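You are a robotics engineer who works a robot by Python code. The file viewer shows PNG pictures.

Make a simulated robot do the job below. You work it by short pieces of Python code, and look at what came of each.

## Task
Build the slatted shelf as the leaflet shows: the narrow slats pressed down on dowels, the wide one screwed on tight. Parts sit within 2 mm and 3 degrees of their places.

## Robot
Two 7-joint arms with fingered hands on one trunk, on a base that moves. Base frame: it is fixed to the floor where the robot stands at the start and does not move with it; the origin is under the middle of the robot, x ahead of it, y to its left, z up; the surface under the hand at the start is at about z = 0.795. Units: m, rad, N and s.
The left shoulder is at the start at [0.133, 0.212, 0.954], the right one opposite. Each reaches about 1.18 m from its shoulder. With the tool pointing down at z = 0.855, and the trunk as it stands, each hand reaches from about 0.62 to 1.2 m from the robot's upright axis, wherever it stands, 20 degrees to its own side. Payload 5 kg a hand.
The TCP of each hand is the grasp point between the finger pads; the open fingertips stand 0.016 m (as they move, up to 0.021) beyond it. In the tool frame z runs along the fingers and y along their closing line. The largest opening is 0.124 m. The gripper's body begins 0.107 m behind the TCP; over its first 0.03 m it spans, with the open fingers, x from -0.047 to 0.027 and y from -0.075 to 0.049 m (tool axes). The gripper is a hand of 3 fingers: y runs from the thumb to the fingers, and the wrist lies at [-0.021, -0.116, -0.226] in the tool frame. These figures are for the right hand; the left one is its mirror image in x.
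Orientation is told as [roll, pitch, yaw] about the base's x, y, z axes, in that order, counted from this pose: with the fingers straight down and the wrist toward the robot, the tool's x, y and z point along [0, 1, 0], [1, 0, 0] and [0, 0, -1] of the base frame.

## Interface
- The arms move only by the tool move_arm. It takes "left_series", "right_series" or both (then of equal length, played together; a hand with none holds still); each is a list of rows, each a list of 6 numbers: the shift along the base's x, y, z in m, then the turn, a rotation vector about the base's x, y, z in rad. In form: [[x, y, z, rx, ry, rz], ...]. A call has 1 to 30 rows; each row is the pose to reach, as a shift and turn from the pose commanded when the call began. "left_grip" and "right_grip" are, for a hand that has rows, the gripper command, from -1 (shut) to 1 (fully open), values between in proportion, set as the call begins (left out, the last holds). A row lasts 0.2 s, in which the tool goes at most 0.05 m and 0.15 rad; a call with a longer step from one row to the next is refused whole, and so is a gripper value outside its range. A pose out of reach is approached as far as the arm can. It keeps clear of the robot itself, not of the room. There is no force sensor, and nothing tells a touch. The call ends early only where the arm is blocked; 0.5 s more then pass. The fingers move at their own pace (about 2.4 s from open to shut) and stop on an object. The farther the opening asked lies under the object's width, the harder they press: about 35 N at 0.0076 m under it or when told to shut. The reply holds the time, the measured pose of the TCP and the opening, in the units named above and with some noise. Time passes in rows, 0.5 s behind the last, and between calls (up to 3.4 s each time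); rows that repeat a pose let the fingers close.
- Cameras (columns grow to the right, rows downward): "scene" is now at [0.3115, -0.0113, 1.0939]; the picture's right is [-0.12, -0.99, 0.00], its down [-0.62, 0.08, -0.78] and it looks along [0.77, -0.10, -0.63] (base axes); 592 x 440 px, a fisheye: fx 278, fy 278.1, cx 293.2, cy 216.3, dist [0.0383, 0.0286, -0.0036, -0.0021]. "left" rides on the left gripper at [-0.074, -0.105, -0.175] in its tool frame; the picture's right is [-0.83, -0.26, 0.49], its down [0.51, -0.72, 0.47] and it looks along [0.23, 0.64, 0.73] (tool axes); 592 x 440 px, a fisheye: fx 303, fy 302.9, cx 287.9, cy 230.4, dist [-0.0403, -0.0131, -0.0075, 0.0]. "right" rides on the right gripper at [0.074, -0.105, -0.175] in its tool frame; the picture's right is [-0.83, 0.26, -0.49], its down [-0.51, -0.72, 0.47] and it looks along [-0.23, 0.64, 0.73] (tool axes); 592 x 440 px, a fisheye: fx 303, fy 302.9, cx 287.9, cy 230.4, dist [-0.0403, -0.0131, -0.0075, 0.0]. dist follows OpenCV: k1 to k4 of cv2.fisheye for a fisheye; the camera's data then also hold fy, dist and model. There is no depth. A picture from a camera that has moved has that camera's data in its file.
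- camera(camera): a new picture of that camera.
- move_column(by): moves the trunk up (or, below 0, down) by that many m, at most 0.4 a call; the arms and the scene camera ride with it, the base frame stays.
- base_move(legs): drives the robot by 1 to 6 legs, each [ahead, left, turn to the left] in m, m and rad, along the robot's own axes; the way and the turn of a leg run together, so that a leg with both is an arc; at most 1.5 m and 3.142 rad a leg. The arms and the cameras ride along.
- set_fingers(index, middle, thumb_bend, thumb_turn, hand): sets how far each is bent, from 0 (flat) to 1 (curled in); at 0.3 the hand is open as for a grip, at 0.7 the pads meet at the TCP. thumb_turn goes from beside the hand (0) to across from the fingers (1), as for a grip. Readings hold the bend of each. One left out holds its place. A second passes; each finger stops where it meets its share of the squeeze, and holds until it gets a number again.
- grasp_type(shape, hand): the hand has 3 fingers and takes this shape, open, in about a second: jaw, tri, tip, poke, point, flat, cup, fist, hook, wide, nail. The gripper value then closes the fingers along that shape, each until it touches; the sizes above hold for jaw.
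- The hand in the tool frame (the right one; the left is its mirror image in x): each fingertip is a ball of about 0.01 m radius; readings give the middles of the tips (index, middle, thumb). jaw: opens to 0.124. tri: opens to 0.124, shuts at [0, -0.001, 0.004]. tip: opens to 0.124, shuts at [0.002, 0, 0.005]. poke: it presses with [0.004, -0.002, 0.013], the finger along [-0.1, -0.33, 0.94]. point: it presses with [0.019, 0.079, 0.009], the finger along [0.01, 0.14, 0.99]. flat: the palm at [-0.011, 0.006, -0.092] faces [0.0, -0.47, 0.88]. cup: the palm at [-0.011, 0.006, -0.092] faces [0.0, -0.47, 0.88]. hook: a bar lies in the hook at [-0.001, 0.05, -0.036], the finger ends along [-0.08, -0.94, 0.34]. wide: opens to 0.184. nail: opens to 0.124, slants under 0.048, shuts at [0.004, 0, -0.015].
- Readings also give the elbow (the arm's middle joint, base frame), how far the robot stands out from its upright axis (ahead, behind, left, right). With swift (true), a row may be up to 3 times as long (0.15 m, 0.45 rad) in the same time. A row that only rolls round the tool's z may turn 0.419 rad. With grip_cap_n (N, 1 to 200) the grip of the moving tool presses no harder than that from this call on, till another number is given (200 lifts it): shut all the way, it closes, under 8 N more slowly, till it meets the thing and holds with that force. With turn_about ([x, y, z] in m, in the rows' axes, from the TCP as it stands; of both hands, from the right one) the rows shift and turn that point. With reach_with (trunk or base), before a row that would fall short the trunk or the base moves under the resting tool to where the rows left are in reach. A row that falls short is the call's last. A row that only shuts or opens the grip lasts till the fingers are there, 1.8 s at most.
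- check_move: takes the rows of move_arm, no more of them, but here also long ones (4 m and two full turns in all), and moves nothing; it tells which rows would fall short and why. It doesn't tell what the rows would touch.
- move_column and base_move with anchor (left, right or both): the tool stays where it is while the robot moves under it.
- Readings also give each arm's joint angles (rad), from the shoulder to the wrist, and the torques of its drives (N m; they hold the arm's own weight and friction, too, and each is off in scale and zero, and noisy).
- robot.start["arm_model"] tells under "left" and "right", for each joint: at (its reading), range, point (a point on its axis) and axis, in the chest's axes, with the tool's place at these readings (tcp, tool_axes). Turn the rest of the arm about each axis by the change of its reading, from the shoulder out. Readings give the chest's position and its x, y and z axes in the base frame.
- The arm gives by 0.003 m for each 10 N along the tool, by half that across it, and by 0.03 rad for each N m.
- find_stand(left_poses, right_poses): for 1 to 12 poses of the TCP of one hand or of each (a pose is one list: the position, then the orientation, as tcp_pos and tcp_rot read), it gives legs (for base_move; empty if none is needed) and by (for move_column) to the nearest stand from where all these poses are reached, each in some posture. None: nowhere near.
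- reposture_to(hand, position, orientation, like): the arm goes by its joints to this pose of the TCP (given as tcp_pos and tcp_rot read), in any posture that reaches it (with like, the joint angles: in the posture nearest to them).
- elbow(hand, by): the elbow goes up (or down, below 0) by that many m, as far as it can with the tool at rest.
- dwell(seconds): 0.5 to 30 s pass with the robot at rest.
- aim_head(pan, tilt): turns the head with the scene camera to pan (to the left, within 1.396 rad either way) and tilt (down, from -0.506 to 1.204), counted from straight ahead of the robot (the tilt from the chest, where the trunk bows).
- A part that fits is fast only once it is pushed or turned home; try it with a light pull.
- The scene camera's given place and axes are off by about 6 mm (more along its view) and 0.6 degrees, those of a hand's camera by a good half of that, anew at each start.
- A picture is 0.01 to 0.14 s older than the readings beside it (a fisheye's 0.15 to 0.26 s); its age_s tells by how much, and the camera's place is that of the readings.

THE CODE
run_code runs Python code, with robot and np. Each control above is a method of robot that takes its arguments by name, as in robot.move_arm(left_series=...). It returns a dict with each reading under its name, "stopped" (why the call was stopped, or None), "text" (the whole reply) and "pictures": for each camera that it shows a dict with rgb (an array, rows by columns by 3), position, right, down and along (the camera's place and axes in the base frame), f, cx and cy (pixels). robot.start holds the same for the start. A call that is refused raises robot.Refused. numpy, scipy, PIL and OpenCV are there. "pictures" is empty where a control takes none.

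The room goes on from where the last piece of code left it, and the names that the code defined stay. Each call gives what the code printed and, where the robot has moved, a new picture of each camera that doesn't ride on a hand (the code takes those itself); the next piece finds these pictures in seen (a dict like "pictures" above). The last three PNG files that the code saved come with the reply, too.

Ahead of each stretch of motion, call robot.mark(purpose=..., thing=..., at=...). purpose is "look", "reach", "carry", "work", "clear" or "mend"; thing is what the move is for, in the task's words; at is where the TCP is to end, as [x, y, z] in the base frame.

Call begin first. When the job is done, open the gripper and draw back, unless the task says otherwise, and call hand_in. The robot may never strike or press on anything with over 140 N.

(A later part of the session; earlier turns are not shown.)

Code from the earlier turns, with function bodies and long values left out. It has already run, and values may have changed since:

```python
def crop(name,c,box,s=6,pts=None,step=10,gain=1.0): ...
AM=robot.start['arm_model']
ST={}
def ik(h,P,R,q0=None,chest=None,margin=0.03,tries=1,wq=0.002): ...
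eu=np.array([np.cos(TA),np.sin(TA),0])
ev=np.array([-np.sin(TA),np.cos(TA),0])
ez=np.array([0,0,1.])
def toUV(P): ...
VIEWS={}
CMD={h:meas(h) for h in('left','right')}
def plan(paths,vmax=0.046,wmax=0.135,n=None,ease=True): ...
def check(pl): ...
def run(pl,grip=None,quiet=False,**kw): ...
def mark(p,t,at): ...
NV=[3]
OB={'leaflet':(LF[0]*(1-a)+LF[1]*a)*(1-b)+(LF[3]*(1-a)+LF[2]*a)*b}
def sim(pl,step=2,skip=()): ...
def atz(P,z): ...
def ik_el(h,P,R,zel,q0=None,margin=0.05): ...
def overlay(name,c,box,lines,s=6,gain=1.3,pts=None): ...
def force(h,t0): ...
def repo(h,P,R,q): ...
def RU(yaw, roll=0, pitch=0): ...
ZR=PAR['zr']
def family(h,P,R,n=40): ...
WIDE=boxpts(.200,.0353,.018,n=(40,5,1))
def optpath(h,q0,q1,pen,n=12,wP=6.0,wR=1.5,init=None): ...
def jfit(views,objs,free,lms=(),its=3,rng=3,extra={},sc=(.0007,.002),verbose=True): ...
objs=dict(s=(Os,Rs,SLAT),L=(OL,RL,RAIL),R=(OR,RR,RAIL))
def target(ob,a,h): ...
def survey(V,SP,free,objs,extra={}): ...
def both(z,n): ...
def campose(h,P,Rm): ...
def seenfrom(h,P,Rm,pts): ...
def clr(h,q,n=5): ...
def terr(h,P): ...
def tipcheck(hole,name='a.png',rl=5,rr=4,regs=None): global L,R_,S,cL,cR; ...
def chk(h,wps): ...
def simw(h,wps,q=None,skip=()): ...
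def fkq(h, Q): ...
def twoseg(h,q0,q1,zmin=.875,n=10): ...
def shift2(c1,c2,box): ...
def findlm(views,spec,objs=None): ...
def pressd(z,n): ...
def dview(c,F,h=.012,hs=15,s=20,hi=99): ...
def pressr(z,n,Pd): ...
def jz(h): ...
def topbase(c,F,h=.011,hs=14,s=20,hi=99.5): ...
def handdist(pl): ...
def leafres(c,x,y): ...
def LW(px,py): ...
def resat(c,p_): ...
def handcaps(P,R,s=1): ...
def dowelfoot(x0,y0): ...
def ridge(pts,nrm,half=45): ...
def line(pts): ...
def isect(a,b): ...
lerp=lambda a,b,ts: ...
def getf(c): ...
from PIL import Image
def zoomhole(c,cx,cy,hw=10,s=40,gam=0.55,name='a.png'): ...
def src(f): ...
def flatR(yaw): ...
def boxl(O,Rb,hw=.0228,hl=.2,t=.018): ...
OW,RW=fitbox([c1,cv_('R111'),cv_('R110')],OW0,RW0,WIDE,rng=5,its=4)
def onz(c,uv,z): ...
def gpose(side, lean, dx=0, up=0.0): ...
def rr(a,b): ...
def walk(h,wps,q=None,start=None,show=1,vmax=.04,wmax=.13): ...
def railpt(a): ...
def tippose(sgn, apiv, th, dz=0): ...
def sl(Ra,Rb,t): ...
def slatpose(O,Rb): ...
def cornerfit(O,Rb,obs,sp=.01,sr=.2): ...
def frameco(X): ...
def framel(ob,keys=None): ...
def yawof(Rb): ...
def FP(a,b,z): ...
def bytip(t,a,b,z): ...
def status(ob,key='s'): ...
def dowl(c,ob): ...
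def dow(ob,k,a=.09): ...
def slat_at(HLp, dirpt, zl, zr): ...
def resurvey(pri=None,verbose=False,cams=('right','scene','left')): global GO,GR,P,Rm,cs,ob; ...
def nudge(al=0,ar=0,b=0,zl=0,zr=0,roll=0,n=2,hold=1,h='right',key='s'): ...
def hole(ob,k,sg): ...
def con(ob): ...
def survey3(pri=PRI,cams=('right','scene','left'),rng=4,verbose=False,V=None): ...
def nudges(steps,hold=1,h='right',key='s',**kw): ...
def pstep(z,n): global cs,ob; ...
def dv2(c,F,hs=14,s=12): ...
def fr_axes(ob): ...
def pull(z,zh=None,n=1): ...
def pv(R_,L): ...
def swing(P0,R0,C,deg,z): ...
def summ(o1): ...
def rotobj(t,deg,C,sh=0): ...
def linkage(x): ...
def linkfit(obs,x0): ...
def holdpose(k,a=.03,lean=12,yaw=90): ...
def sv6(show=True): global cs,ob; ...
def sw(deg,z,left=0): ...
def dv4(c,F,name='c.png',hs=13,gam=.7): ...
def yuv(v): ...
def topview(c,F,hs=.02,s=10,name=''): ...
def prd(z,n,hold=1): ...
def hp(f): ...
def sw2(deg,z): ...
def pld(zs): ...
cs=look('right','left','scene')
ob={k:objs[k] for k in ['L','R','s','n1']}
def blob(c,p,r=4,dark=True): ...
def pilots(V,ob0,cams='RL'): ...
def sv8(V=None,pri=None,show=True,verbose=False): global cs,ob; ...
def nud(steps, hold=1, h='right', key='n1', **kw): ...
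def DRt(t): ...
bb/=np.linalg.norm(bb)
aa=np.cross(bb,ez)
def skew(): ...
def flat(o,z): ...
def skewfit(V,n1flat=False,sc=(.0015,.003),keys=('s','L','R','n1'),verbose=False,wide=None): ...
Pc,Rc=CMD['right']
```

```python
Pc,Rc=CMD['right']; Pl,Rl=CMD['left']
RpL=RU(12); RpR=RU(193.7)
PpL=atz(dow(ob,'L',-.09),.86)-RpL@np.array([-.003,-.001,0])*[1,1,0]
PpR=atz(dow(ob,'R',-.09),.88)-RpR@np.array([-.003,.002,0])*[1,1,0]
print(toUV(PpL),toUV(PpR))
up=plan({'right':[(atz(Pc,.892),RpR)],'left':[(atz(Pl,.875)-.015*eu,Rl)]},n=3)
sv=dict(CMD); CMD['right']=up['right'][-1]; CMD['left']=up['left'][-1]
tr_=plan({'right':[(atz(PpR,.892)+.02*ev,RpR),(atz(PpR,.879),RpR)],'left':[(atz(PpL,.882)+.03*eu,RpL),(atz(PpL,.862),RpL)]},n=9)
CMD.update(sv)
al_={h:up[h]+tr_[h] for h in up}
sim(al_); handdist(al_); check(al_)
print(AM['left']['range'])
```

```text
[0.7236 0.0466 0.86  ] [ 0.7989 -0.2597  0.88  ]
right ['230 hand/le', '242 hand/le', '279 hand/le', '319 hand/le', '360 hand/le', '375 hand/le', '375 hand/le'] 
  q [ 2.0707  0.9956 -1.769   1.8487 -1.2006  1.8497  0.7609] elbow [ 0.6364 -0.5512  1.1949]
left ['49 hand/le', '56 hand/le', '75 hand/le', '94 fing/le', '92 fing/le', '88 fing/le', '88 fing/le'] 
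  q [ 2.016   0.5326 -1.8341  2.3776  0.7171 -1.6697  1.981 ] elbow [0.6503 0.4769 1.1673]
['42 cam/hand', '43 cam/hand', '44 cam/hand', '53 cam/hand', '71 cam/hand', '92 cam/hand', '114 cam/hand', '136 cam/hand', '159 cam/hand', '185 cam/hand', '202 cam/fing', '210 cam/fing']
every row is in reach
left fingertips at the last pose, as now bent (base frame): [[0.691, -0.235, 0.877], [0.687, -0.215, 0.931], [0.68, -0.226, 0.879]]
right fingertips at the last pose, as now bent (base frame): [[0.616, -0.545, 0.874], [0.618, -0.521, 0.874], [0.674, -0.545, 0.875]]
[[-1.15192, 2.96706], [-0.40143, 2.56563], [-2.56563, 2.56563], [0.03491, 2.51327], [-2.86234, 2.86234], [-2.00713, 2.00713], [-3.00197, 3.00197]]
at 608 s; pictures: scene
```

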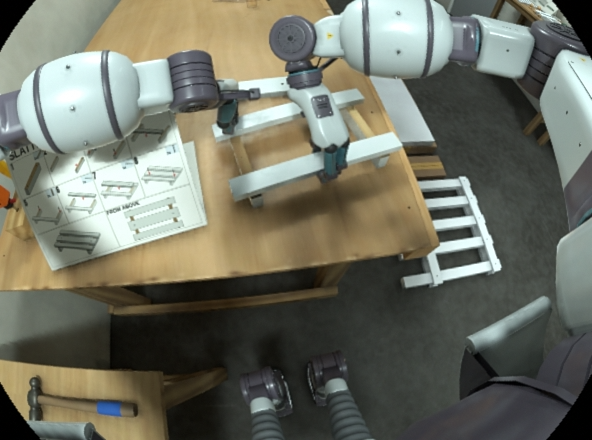

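```python
RpR=RU(150); PpR=atz(dow(ob,'R',-.09),.88)-RpR@np.array([-.003,.002,0])*[1,1,0]
mark('clear','narrow slat',atz(Pc,.892))
run({'right':[(Pc+.002*ez,Rc)]},{'right':0.1},quiet=True)
run(plan({'right':[(atz(Pc,.892),RU(190))],'left':[(atz(Pl,.875)-.015*eu,Rl)]},n=3),quiet=True)
mark('reach','narrow slat',atz(PpR,.879))
p=plan({'right':[(atz(PpR,.893)+.02*ev,RpR),(atz(PpR,.881),RpR)],'left':[(atz(PpL,.882)+.03*eu,RpL),(atz(PpL,.863),RpL)]},n=10)
for h in p: p[h]=p[h]+[p[h][-1]]
run(p,{'right':-1})
tl=np.array(ST['left_joint torques']); tr=np.array(ST['right_joint torques'])
print(ST['right_fingertips'])
sv8(show=False); print('skew',skew())
overlay('a.png',cs[1],(150,60,592,440),framel(ob),s=2); overlay('b.png',cs[0],(0,0,592,440),framel(ob),s=2)
```

```text
right t 613.1 uv [ 0.7964 -0.2599  0.8786] rpy [ -0.17  -0.17 128.  ] err mm [-0.   1.  -2.4] mrad [ 4.1  1.1 -0. ] w 0.0002 
   q [ 2.044  1.138 -1.726  1.831 -1.011  1.555  1.279] elbow uv [ 0.5844 -0.5947  1.1882] tq [24.17 -0.1  13.42  1.6   1.29  0.91  0.13]
left t 613.1 uv [0.7229 0.0478 0.862 ] rpy [ -0.17  -0.11 -10.08] err mm [-0.6  1.2 -1. ] mrad [-2.5 -2.6 -1.5] w 0.0 
   q [ 2.032  0.532 -1.841  2.386  0.721 -1.667  1.99 ] elbow uv [0.6514 0.4785 1.1697] tq [46.97 -0.49 21.61  3.43 -1.12 -0.51  0.32]
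[[0.0082, 0.0058, 0.006], [-0.016, 0.0064, 0.0044], [0.0003, -0.0109, 0.004]]
['R169', 'L169', 'S169']
s [91.2 29.1 17.6] [0.32 0.19] 101.61
L [-28.2 162.2  -0. ] [-0. -0.] 11.8
R [  34.1 -140.9   -0. ] [ 0. -0.] 11.8
n1 [-84.8  -7.6  24.1] [1.09 0.44] 101.61
n1 holes [-116.3  143.8    5.6] [ -54.  -159.3    6.7] dowels [-116.3  143.8   -0. ] [ -54.  -159.3   -0. ]
R hole - dowel (along, across rail, gap) [0.  0.  6.7]
L hole - dowel (along, across rail, gap) [ 0.  -0.   5.6]
skew 0.19
at 616 s; pictures: scene, a.png, b.png
```

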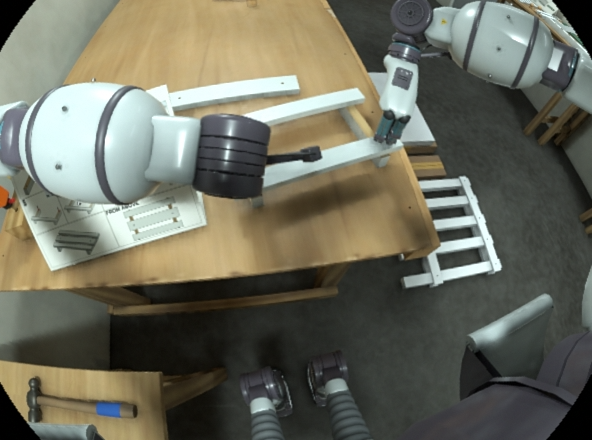

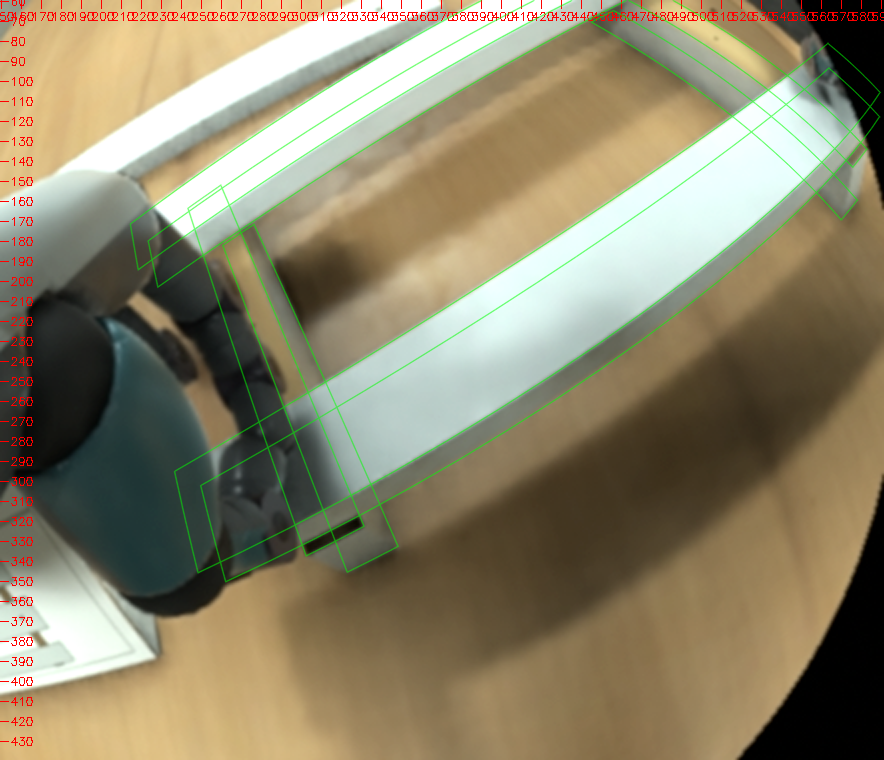

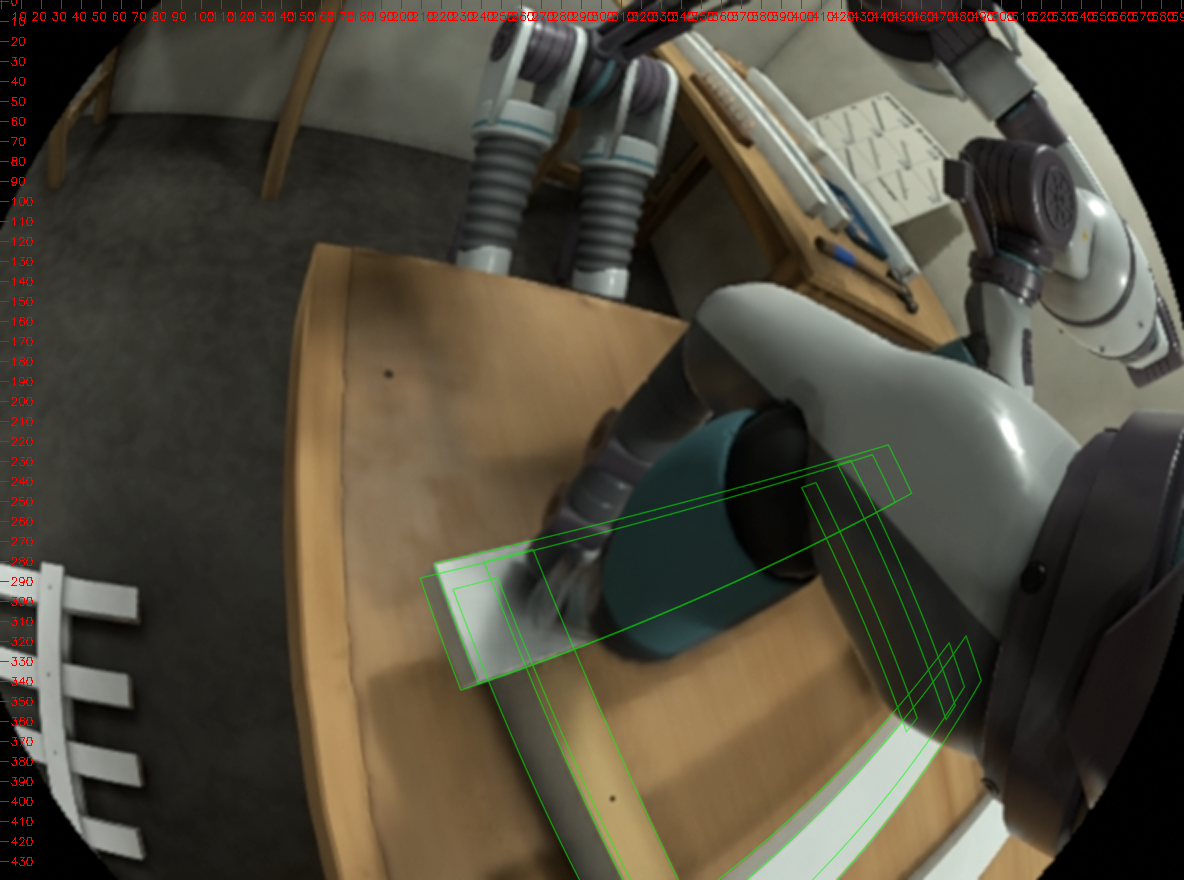

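```python
mark('work','narrow slat',atz(PpR,.8675))
zl=[.854,.848,.842,.836,.831,.828,.828,.828]; zr=[z+.0215 for z in zl]
r=run({'left':[(atz(PpL,z),RpL) for z in zl],'right':[(atz(PpR,z),RpR) for z in zr]})
print(force('left',tl),force('right',tr),ST['left_fingertips'],ST['right_fingertips'])
O,Rb,m=objs['n1']; objs['n1']=flat(objs['n1'],ZR+.0185)
sv8(show=False); print('skew',skew())
overlay('a.png',cs[1],(240,220,420,380),framel(ob,['n1','L']),s=6); overlay('b.png',cs[2],(330,110,430,190),framel(ob,['n1','R']),s=10)
```

```text
left t 617.5 uv [0.7218 0.044  0.845 ] rpy [ -1.2   -1.26 -10.08] err mm [-1.8 -2.6 17. ] mrad [-16.  -25.9  -1.7] w 0.0 
   q [ 1.998  0.529 -1.871  2.37   0.649 -1.648  2.007] elbow uv [0.6534 0.4768 1.1557] tq [21.3   0.55 -2.52  0.94  4.35  0.67 -0.5 ]
right t 617.5 uv [ 0.7945 -0.2607  0.8678] rpy [  0.06   0.52 128.11] err mm [-2.   0.2 18.3] mrad [-5.4 -7.3  2. ] w 0.0002 
   q [ 2.04   1.126 -1.754  1.819 -1.023  1.532  1.267] elbow uv [ 0.5915 -0.5877  1.1876] tq [ 7.22 -2.25  0.47  1.32 -2.98 -2.86 -0.38]
[ 1.2 -0.7 50.4] [-4.5 -4.9 39.6] [[-0.0064, 0.0025, -0.0173], [0.0117, -0.0033, -0.0707], [0.002, -0.0071, -0.018]] [[0.01, 0.0032, 0.004], [-0.0146, -0.0002, 0.003], [-0.0012, -0.0057, 0.0022]]
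['R170', 'L170', 'S170']
s [90.9 28.8 18.2] [0.21 0.04] 101.79
L [-28.9 161.9  -0. ] [-0. -0.] 11.75
R [  34.3 -141.    -0. ] [ 0. -0.] 11.75
n1 [-85.   -7.8  18.1] [1.44 0.27] 101.78
n1 holes [-117.   143.5    0.2] [ -53.8 -159.3    0. ] dowels [-117.   143.6   -0. ] [ -53.8 -159.3   -0. ]
R hole - dowel (along, across rail, gap) [-0.  0.  0.]
L hole - dowel (along, across rail, gap) [ 0.  -0.   0.2]
skew -0.03
at 618 s; pictures: scene, a.png, b.png
```

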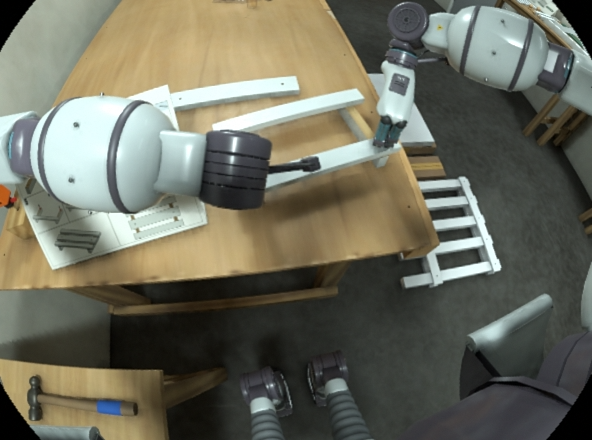

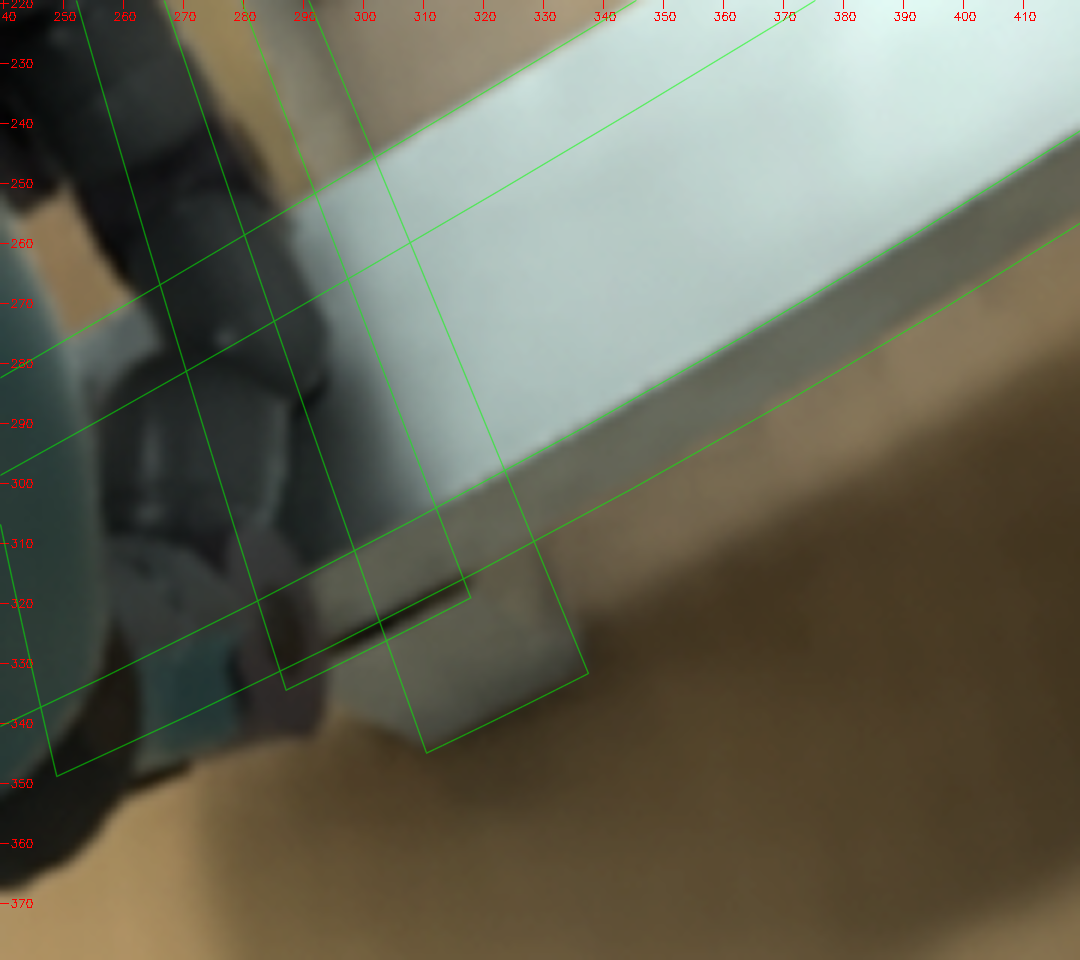

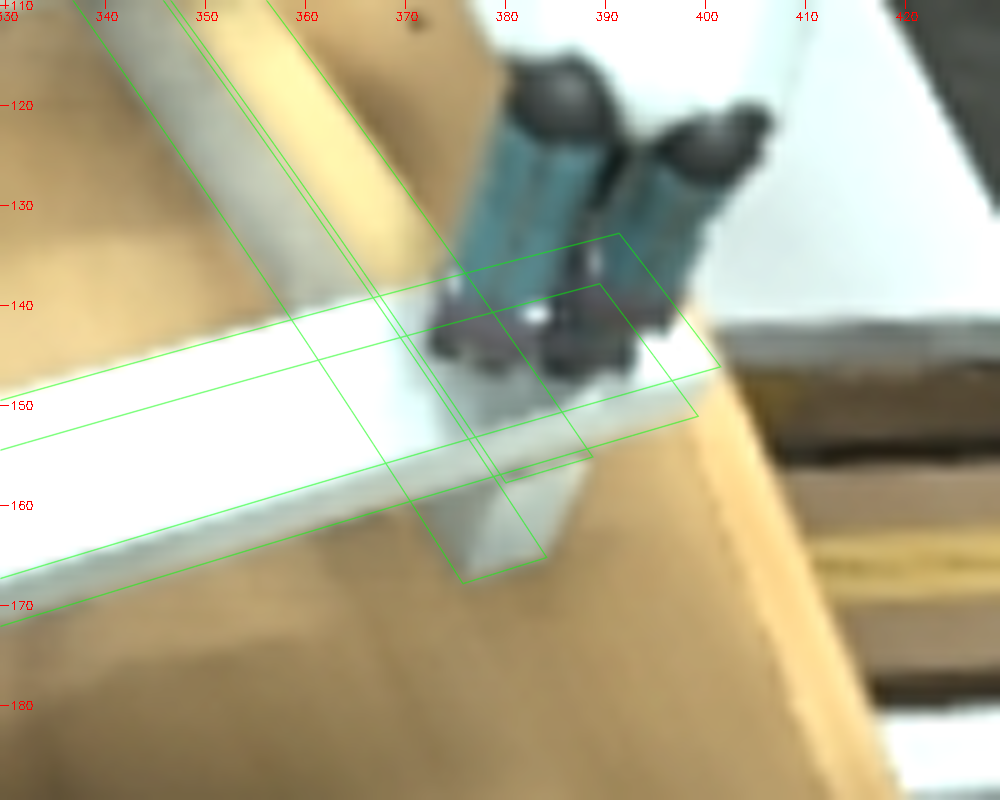

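```python
zl=[.825,.8235,.8235,.8235]; zr=[z+.0215 for z in zl]
r=run({'left':[(atz(PpL,z),RpL) for z in zl],'right':[(atz(PpR,z),RpR) for z in zr]})
print(force('left',tl),force('right',tr),ST['left_fingertips'],ST['right_fingertips'])
sv8(show=False); print('skew',skew())
a=crop(None,VIEWS['L170'],(270,290,350,350),8); b=crop(None,VIEWS['L171'],(270,290,350,350),8)
a2=crop(None,VIEWS['R170'],(215,300,295,360),8); b2=crop(None,VIEWS['R171'],(215,300,295,360),8)
Image.fromarray(np.vstack([np.hstack([a,b]),np.hstack([a2,b2])])).save('a.png')
```

```text
left t 618.4 uv [0.7217 0.0439 0.8447] rpy [ -1.49  -1.43 -10.14] err mm [-1.9 -2.7 21.2] mrad [-20.3 -29.8  -2.8] w 0.0 
   q [ 1.995  0.531 -1.871  2.37   0.644 -1.646  2.007] elbow uv [0.649  0.4765 1.1533] tq [17.01  3.05 -9.06 -0.09  5.98  0.39 -0.78]
right t 618.4 uv [ 0.7945 -0.2607  0.8677] rpy [  0.17   0.52 128.11] err mm [-2.   0.2 22.7] mrad [-7.1 -6.3  2. ] w 0.0002 
   q [ 2.039  1.124 -1.754  1.817 -1.023  1.534  1.267] elbow uv [ 0.5917 -0.5923  1.1867] tq [ 5.23 -2.47 -2.06 -0.47 -4.06 -4.01 -0.79]
[ 1.9 -3.8 61.3] [-8.1 -5.5 47. ] [[-0.0064, 0.0025, -0.0173], [0.0117, -0.0033, -0.0707], [0.002, -0.0071, -0.018]] [[0.01, 0.0032, 0.004], [-0.0155, 0.0012, 0.0035], [-0.0012, -0.0057, 0.0022]]
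['R171', 'L171', 'S171']
s [91.3 28.8 18. ] [0.16 0.08] 101.69
L [-28.2 161.8  -0. ] [-0. -0.] 11.83
R [  34.5 -141.2   -0. ] [ 0. -0.] 11.83
n1 [-84.6  -8.   17.7] [1.14 0.4 ] 101.69
n1 holes [-116.3  143.4   -0.7] [ -53.6 -159.6    0.1] dowels [-116.3  143.4   -0. ] [ -53.6 -159.6   -0. ]
R hole - dowel (along, across rail, gap) [0.  0.  0.1]
L hole - dowel (along, across rail, gap) [-0.  -0.  -0.7]
skew 0.14
at 618 s; pictures: scene, a.png
```

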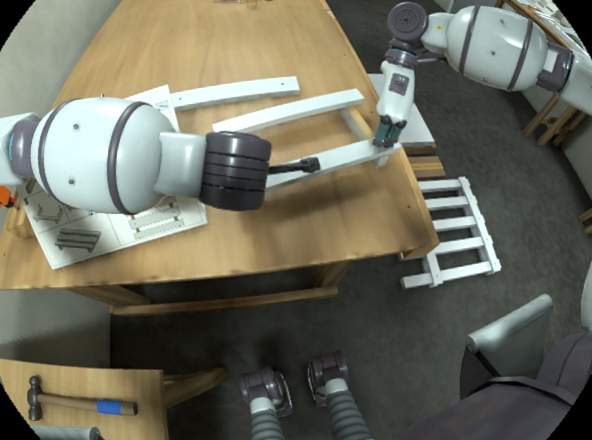

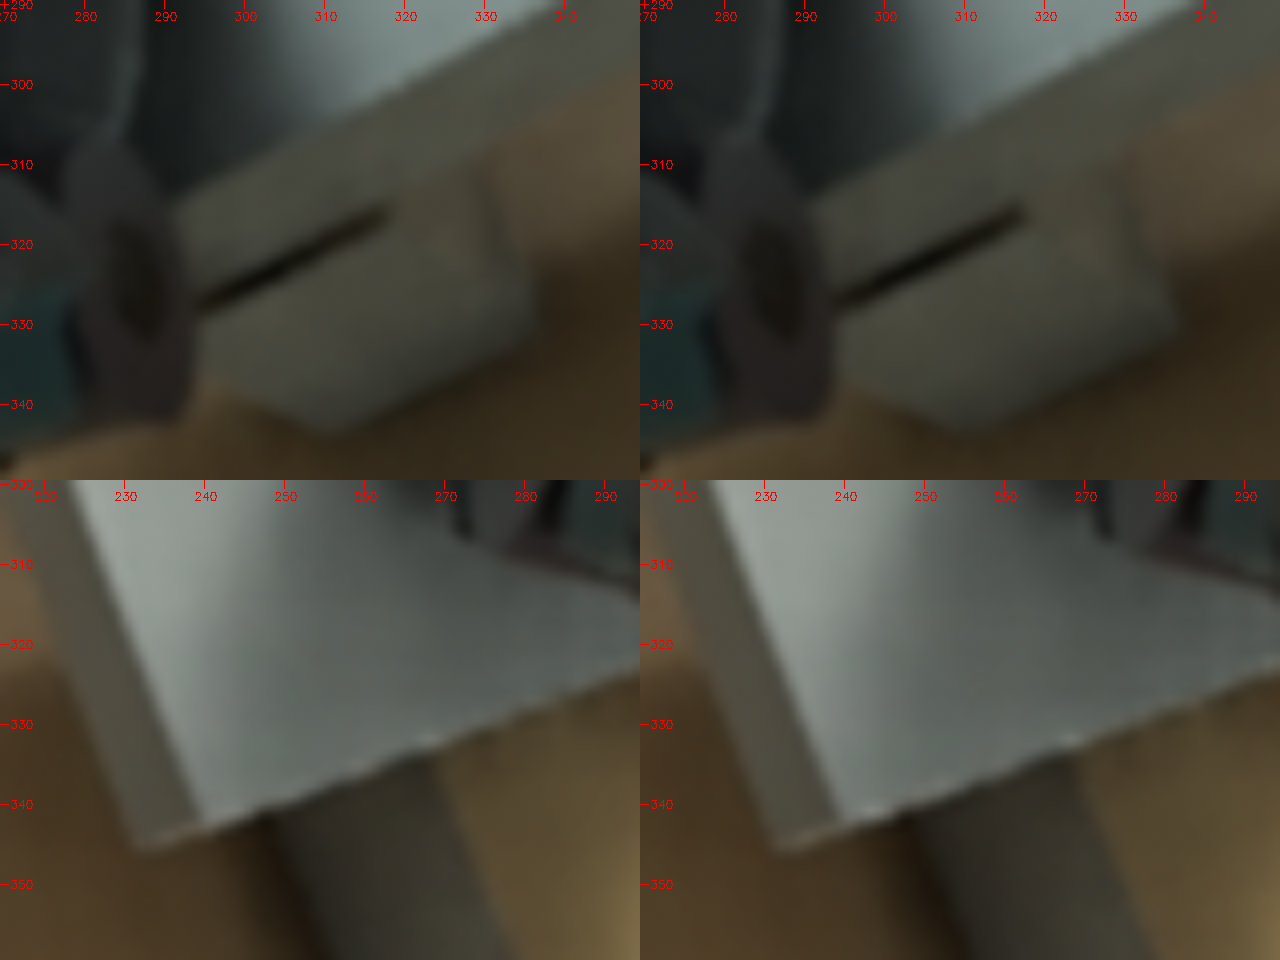

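```python
objs['n1']=flat(objs['n1'],ZR+.018); objs['s']=flat(objs['s'],ZR+.018)
C=OB['leaflet'].mean(0)
res=[]
for k,c in VIEWS.items():
    try:
        d=C-np.array(c['position']); dist=np.linalg.norm(d); ang=np.degrees(np.arccos(d@np.array(c['along'])/dist))
        if ang<50: res.append((round(dist,3),k,round(ang),np.round(toUV(np.array(c['position'])),2).tolist()))
    except Exception as e: pass
res.sort(); print([r for r in res if r[1][0]!='S'][:25]); print([r for r in res if r[1][0]=='S'][:6])
import os; print([f for f in os.listdir('.') if f.endswith('.png')])
```

```text
[(np.float64(0.392), 'L0', 41, [0.57, 0.46, 1.25]), (np.float64(0.418), 'L154', 47, [0.66, -0.0, 1.07]), (np.float64(0.418), 'L155', 47, [0.66, -0.0, 1.07]), (np.float64(0.425), 'L156', 46, [0.66, -0.0, 1.08]), (np.float64(0.425), 'L157', 46, [0.66, -0.0, 1.08]), (np.float64(0.425), 'L158', 46, [0.66, -0.0, 1.08]), (np.float64(0.425), 'L159', 46, [0.66, -0.0, 1.08]), (np.float64(0.425), 'L160', 46, [0.66, -0.0, 1.08]), (np.float64(0.425), 'L161', 46, [0.66, -0.0, 1.08]), (np.float64(0.425), 'L162', 46, [0.66, -0.0, 1.08]), (np.float64(0.425), 'L163', 46, [0.66, -0.0, 1.08]), (np.float64(0.425), 'L47', 48, [0.68, 0.29, 1.32]), (np.float64(0.425), 'L48', 48, [0.68, 0.29, 1.32]), (np.float64(0.425), 'L49', 48, [0.68, 0.29, 1.32]), (np.float64(0.425), 'L50', 48, [0.68, 0.29, 1.32]), (np.float64(0.425), 'L51', 48, [0.68, 0.29, 1.32]), (np.float64(0.425), 'L53', 48, [0.68, 0.29, 1.32]), (np.float64(0.425), 'L54', 48, [0.68, 0.29, 1.32]), (np.float64(0.425), 'L55', 48, [0.68, 0.29, 1.32]), (np.float64(0.425), 'L57', 48, [0.68, 0.29, 1.32]), (np.float64(0.429), 'R151', 36, [0.84, -0.02, 1.02]), (np.float64(0.431), 'R6', 40, [0.77, -0.04, 0.99]), (np.float64(0.432), 'R150', 35, [0.85, -0.02, 1.02]), (np.float64(0.433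), 'R5', 39, [0.77, -0.05, 1.0]), (np.float64(0.44), 'L150', 46, [0.69, -0.04, 1.03])]
[(np.float64(0.554), 'S0', 24, [0.29, 0.11, 1.09]), (np.float64(0.646), 'S51', 40, [0.41, 0.0, 1.32]), (np.float64(0.646), 'S60', 40, [0.41, 0.0, 1.32]), (np.float64(0.646), 'S61', 40, [0.41, 0.0, 1.32]), (np.float64(0.646), 'S73', 40, [0.41, 0.0, 1.32]), (np.float64(0.646), 'S82', 40, [0.41, 0.0, 1.32])]
['S.png', 'L.png', 'leaf.png', 'a.png', 'R.png', 'c.png', 'scene.png', 'oL.png', 'oS.png', 'left.png', 'oR.png', 'b.png', 'right.png']
at 618 s; pictures: none, as the robot has not moved
```

View leaf.png

```text
The path leaf.png is not an absolute path, it should start with `/`. Maybe you meant /leaf.png?
```

```python
print(os.getcwd())
Image.open('leaf.png').save('c.png')
crop('a.png',VIEWS['L0'],(0,0,592,440),2)
crop('b.png',VIEWS['S0'],(0,0,592,440),2)
```

```text
/workdir/runs/start0
at 618 s; pictures: c.png, a.png, b.png
```

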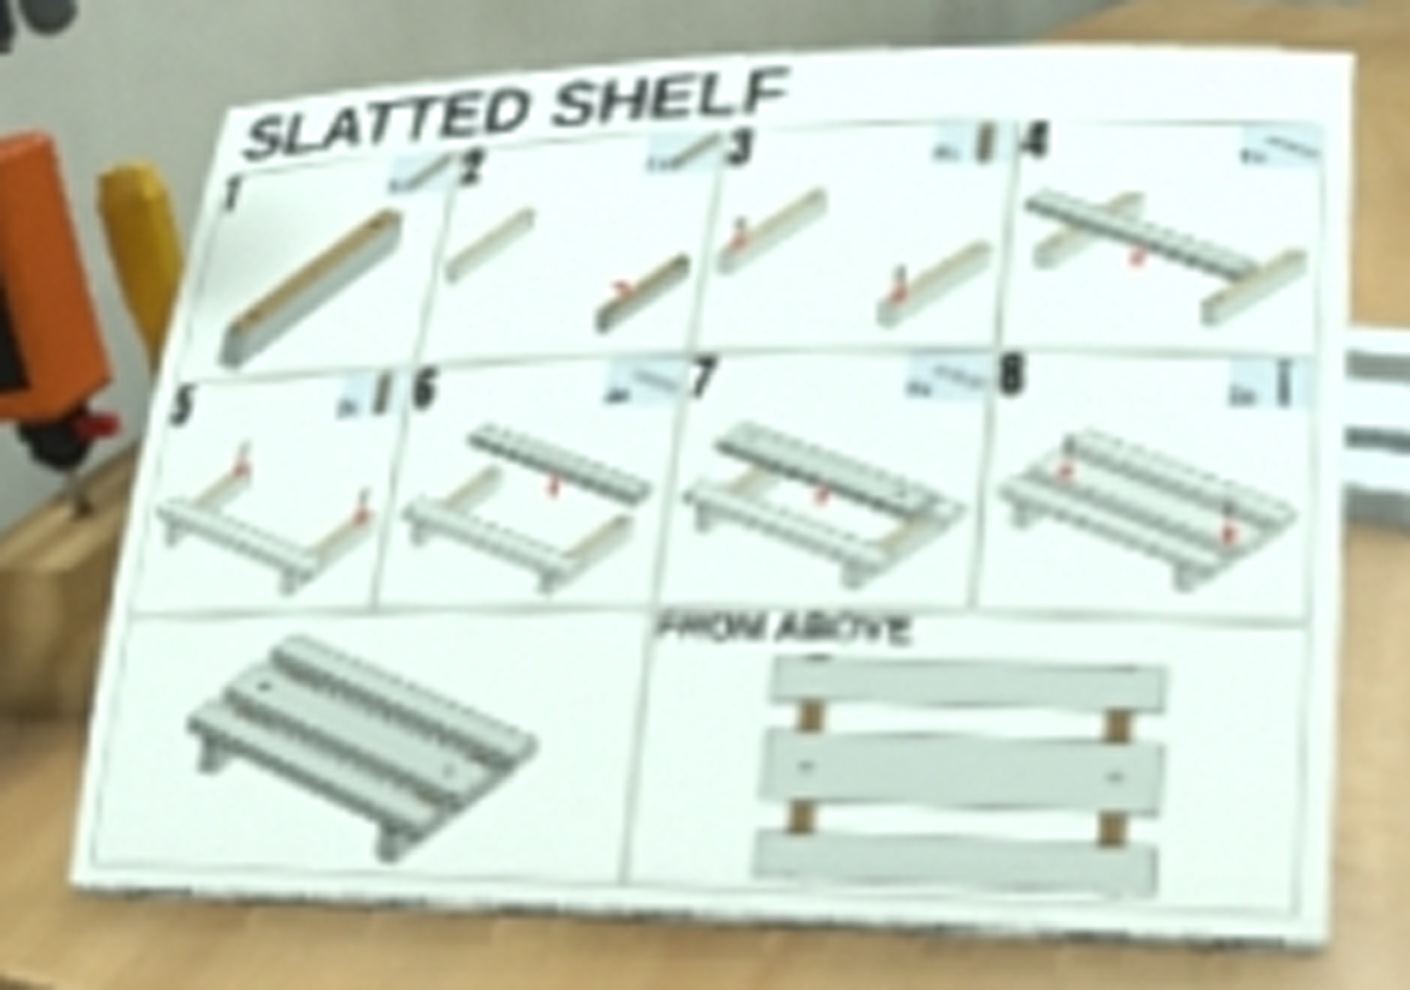

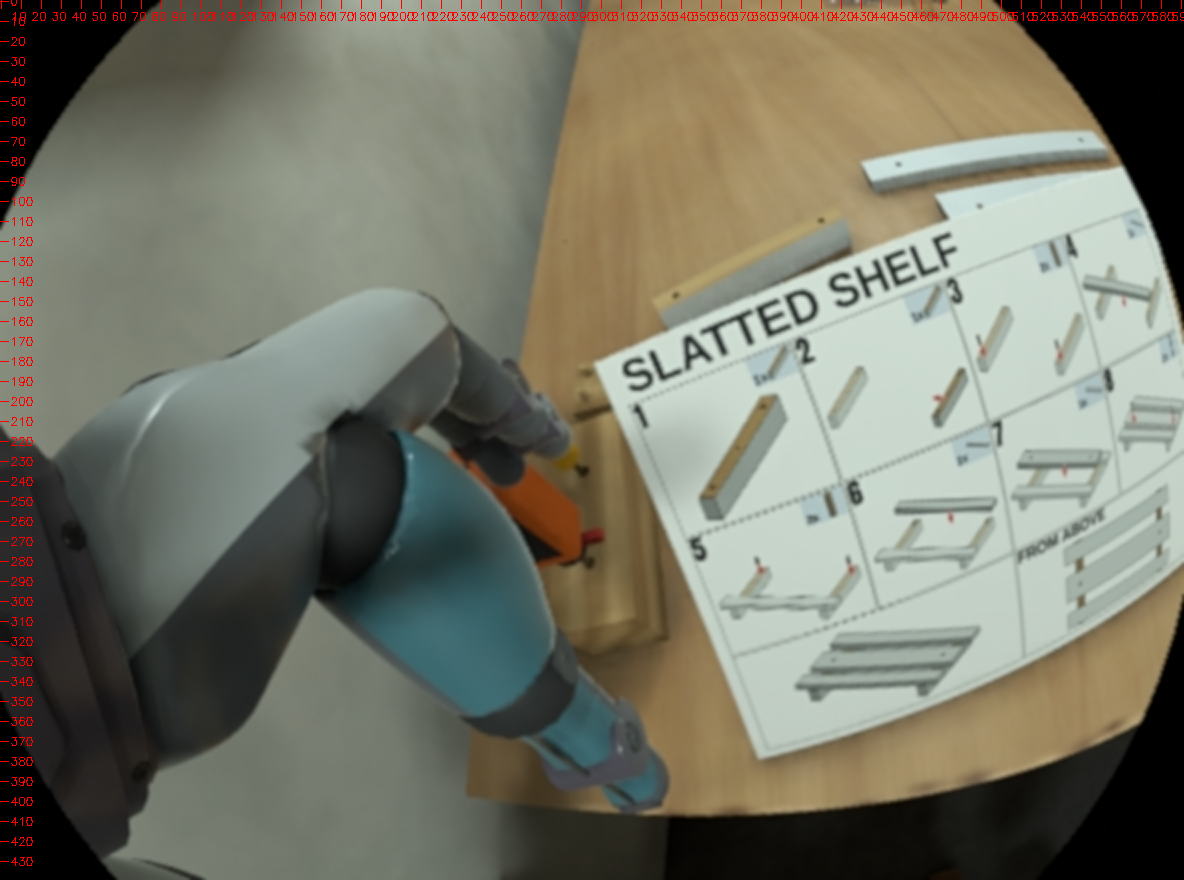

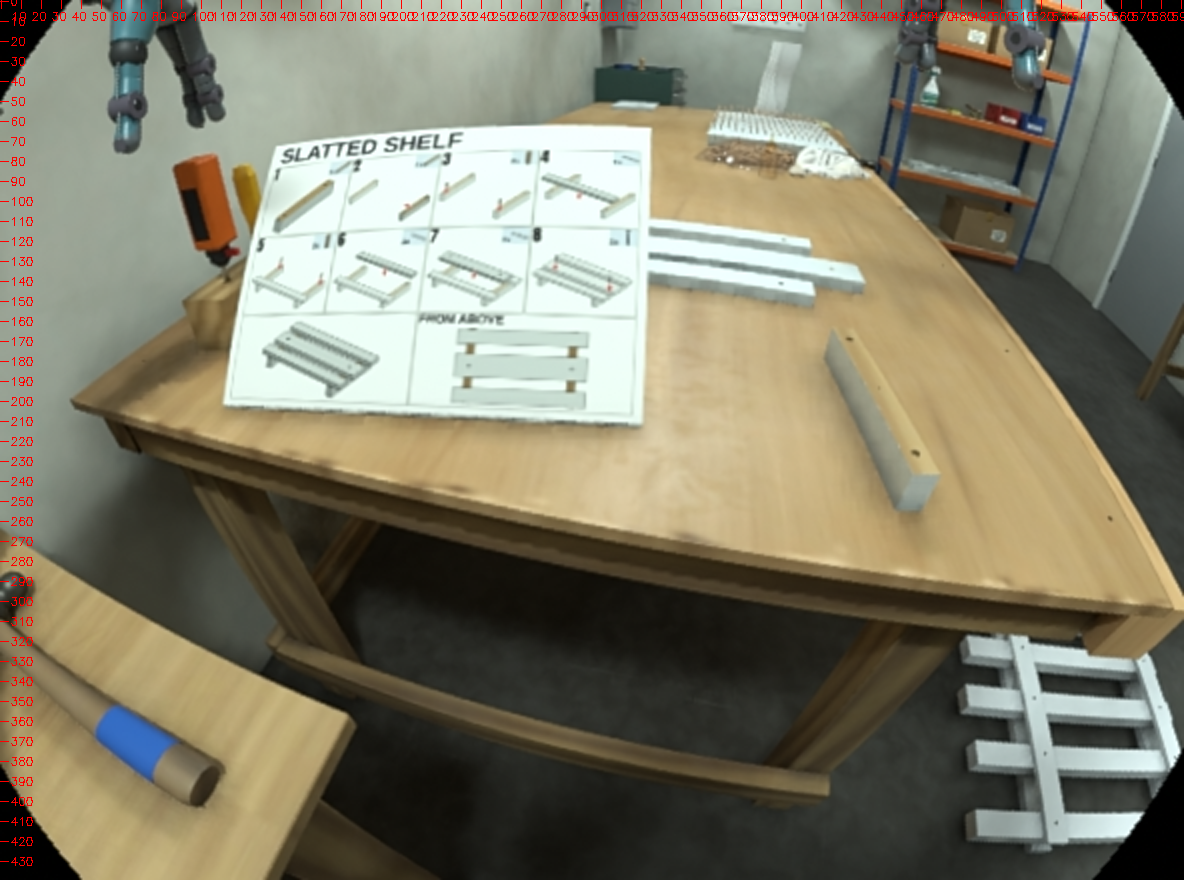

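```python
V=[VIEWS[k] for k in ('S169','L164','L168','S171','L163')]
o={'w':(OW,RW,WIDE),'s':objs['s'],'L':objs['L'],'R':objs['R'],'n1':objs['n1']}
cw,ow=jfit(V,o,{'w':[.005,.005,0,0,0,.03]},rng=4,its=4,sc=(.001,.002))
OW2,RW2=ow['w'][:2]; print(toUV(OW),toUV(OW2),yuv(RW),yuv(RW2))
overlay('a.png',cw[0],(150,60,320,130),boxl(OW2,RW2,hw=.0353),s=7); overlay('b.png',cw[2],(200,60,420,230),boxl(OW2,RW2,hw=.0353),s=5)
CT=(objs['L'][0]+objs['R'][0])/2; print('target',toUV(CT),yuv(objs['s'][1]), toUV(objs['L'][0]),toUV(objs['R'][0]))
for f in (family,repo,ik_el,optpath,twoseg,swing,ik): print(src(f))
```

```text
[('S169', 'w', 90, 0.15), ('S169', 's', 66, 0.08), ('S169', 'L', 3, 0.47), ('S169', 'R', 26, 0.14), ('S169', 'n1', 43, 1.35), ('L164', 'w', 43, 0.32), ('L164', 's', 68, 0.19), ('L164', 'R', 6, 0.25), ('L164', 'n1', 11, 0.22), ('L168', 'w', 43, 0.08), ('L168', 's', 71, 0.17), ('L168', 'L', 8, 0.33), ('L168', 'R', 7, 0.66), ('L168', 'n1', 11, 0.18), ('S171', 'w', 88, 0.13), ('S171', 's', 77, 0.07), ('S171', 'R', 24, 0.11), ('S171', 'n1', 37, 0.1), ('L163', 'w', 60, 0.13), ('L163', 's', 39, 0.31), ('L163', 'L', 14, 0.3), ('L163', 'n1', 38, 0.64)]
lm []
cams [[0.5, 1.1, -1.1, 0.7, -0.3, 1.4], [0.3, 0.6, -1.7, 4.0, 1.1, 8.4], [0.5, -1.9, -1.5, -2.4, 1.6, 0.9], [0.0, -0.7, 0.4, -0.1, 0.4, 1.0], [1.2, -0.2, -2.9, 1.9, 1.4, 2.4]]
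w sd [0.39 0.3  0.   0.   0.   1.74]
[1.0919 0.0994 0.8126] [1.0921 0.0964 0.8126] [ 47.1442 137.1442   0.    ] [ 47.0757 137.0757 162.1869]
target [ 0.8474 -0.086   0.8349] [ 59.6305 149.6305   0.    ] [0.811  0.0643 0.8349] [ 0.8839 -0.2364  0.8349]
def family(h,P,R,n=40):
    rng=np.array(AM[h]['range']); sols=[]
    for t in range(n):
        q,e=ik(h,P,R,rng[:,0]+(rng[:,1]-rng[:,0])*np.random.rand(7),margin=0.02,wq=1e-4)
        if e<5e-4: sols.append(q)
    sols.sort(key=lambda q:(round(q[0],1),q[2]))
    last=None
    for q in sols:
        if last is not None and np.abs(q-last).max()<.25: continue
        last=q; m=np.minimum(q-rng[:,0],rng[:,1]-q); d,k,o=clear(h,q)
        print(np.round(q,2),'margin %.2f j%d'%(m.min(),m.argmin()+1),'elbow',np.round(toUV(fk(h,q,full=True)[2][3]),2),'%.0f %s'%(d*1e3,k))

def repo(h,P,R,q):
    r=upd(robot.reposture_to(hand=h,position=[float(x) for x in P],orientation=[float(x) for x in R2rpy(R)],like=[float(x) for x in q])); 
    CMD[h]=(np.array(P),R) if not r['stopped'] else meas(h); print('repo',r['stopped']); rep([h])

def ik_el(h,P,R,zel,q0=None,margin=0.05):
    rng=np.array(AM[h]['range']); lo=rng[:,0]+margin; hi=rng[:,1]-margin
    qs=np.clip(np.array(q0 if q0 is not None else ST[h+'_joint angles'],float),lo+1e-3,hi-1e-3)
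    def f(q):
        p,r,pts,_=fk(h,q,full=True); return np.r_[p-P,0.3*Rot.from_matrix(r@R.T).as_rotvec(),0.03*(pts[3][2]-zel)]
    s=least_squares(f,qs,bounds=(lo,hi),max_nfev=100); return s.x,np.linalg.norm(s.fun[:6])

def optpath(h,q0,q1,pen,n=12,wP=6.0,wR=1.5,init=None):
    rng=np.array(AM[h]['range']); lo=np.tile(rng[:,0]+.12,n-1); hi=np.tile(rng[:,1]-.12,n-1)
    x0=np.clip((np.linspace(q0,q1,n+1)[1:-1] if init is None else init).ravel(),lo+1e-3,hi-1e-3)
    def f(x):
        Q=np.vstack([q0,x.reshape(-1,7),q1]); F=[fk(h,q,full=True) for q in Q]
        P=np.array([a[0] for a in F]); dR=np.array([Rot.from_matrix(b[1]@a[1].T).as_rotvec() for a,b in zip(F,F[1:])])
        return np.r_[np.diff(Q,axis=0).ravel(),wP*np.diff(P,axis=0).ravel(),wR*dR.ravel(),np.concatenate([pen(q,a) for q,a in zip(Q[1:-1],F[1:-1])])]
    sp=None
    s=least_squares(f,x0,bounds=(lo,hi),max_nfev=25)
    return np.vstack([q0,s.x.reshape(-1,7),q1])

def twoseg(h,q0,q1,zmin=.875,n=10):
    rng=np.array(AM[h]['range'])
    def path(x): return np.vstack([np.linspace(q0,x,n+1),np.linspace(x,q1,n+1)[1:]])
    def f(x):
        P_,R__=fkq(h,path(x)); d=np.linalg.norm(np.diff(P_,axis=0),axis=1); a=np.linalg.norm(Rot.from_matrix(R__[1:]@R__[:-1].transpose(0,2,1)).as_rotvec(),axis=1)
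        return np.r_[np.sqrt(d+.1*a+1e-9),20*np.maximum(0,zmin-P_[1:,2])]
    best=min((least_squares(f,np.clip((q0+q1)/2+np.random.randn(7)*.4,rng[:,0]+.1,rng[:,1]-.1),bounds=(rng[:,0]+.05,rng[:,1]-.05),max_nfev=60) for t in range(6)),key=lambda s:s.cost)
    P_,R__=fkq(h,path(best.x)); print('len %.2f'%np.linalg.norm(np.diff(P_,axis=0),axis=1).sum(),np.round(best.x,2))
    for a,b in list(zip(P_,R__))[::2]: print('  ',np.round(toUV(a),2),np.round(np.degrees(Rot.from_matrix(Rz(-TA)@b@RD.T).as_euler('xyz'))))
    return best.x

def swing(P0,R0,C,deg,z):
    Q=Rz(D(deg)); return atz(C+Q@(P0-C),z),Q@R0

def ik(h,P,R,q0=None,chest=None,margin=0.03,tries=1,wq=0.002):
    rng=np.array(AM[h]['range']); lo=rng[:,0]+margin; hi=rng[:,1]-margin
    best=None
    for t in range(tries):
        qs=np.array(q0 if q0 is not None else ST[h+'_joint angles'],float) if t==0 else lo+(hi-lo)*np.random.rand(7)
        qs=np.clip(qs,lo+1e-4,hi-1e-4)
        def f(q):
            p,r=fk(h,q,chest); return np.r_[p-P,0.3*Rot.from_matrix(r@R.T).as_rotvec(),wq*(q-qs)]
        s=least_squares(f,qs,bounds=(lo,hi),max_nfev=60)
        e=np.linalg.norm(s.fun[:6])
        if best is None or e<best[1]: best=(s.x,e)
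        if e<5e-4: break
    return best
at 618 s; pictures: a.png, b.png
```

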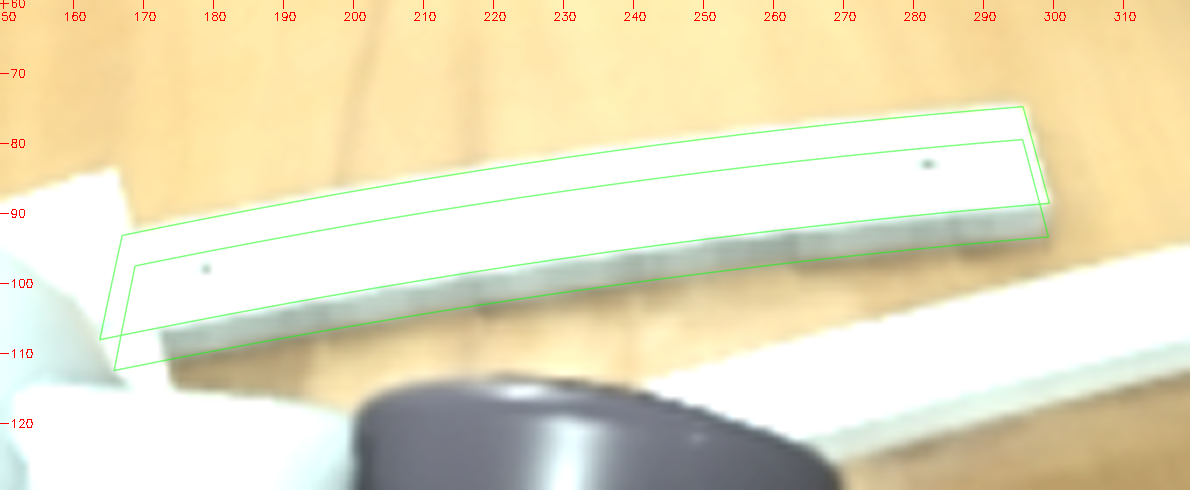

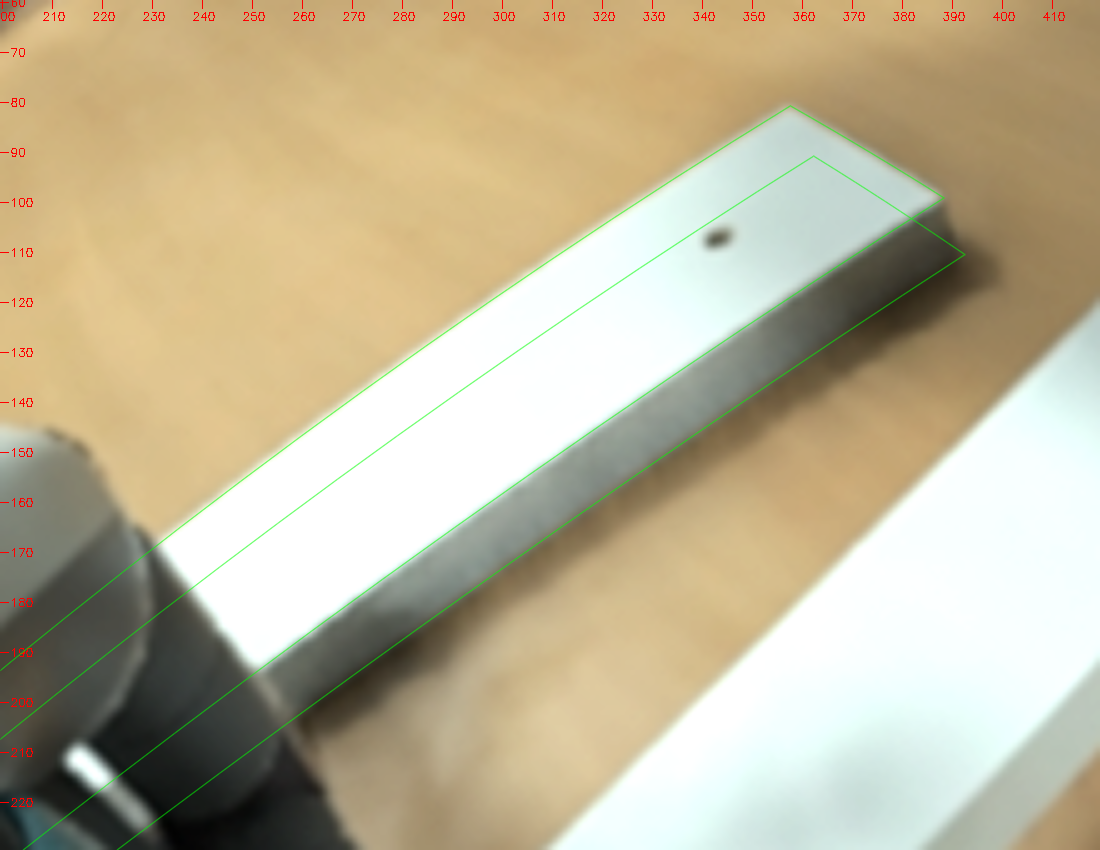

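```python
OW,RW=OW2,RW2
yw0=np.degrees(np.arctan2(*toUV(RW[:,0])[[1,0]]))-90; yw1=np.degrees(np.arctan2(*toUV(objs['s'][1][:,0])[[1,0]]))-90; print(yw0,yw1)
for h in ('left','right'):
    for y0 in (0,180):
        print(h,y0,'pick'); family(h,atz(OW,.812),RU(yw0+y0),n=25)
print('left place'); family('left',atz(CT,.851),RU(yw1),n=25)
```

```text
1.0757063536173774 13.63052147728287
left 0 pick
[ 1.21 -0.08 -0.31  1.38 -0.   -1.43  0.23] margin 0.32 j2 elbow [0.58 0.21 0.86] -36 fore
[ 1.17 -0.28 -0.05  1.38 -0.22 -1.41  0.01] margin 0.12 j2 elbow [0.57 0.12 0.86] -0 fore
[ 1.43  0.26 -0.87  1.38  0.43 -1.34  0.67] margin 0.66 j2 elbow [0.62 0.36 0.94] -61 fore
[ 1.67  0.38 -1.27  1.38  0.67 -1.2   0.91] margin 0.78 j2 elbow [0.65 0.41 1.03] -46 fore
[ 1.79  0.41 -1.47  1.38 -2.37  1.11 -2.13] margin 0.49 j5 elbow [0.66 0.42 1.08] -31 fore
[ 2.4   0.12 -2.54  1.38 -1.88  0.49 -1.62] margin 0.02 j3 elbow [0.7  0.31 1.33] 54 fore
left 180 pick
right 0 pick
[ 1.17 -0.24 -0.12  1.39  2.84  1.44 -2.89] margin 0.02 j5 elbow [ 0.59 -0.05  0.86] 88 fore
[ 1.3   0.11 -0.6   1.39  0.12 -1.48  0.66] margin 0.52 j2 elbow [ 0.66 -0.2   0.89] 97 cam
[ 1.54  0.33 -1.07  1.39 -2.67  1.38 -2.15] margin 0.19 j5 elbow [ 0.71 -0.28  0.98] 97 cam
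[ 1.49  0.3  -0.98  1.39  0.41 -1.4   0.93] margin 0.61 j6 elbow [ 0.71 -0.27  0.96] 97 cam
[ 1.77  0.4  -1.45  1.39  0.69 -1.24  1.2 ] margin 0.77 j6 elbow [ 0.75 -0.3   1.07] 97 cam
[ 1.99  0.39 -1.78  1.39 -2.27  1.09 -1.78] margin 0.59 j5 elbow [ 0.76 -0.3   1.15] 97 cam
[ 2.29  0.24 -2.31  1.39 -2.    0.79 -1.54] margin 0.26 j3 elbow [ 0.77 -0.23  1.28] 97 cam
right 180 pick
left place
[ 0.79 -0.38 -0.56  1.92 -0.58 -1.78  0.43] margin 0.02 j2 elbow [0.42 0.04 0.79] 188 fore
[ 1.03 -0.09 -0.81  1.92 -0.21 -1.94  0.82] margin 0.07 j6 elbow [0.51 0.18 0.81] 57 elb
[ 1.42  0.17 -1.19  1.92 -2.84  1.92 -1.79] margin 0.02 j5 elbow [0.62 0.31 0.92] 31 elb
[ 1.51  0.2  -1.28  1.92  0.39 -1.88  1.45] margin 0.12 j6 elbow [0.64 0.32 0.95] 38 elb
[ 1.68  0.23 -1.45  1.92 -2.59  1.8  -1.52] margin 0.21 j6 elbow [0.67 0.34 1.02] 62 elb
[ 2.01  0.22 -1.78  1.92 -2.33  1.58 -1.25] margin 0.43 j6 elbow [0.71 0.34 1.16] 134 fore
[ 2.24  0.14 -2.01  1.92  0.95 -1.38  2.06] margin 0.54 j2 elbow [0.71 0.31 1.27] 169 fore
at 618 s; pictures: none, as the robot has not moved
```

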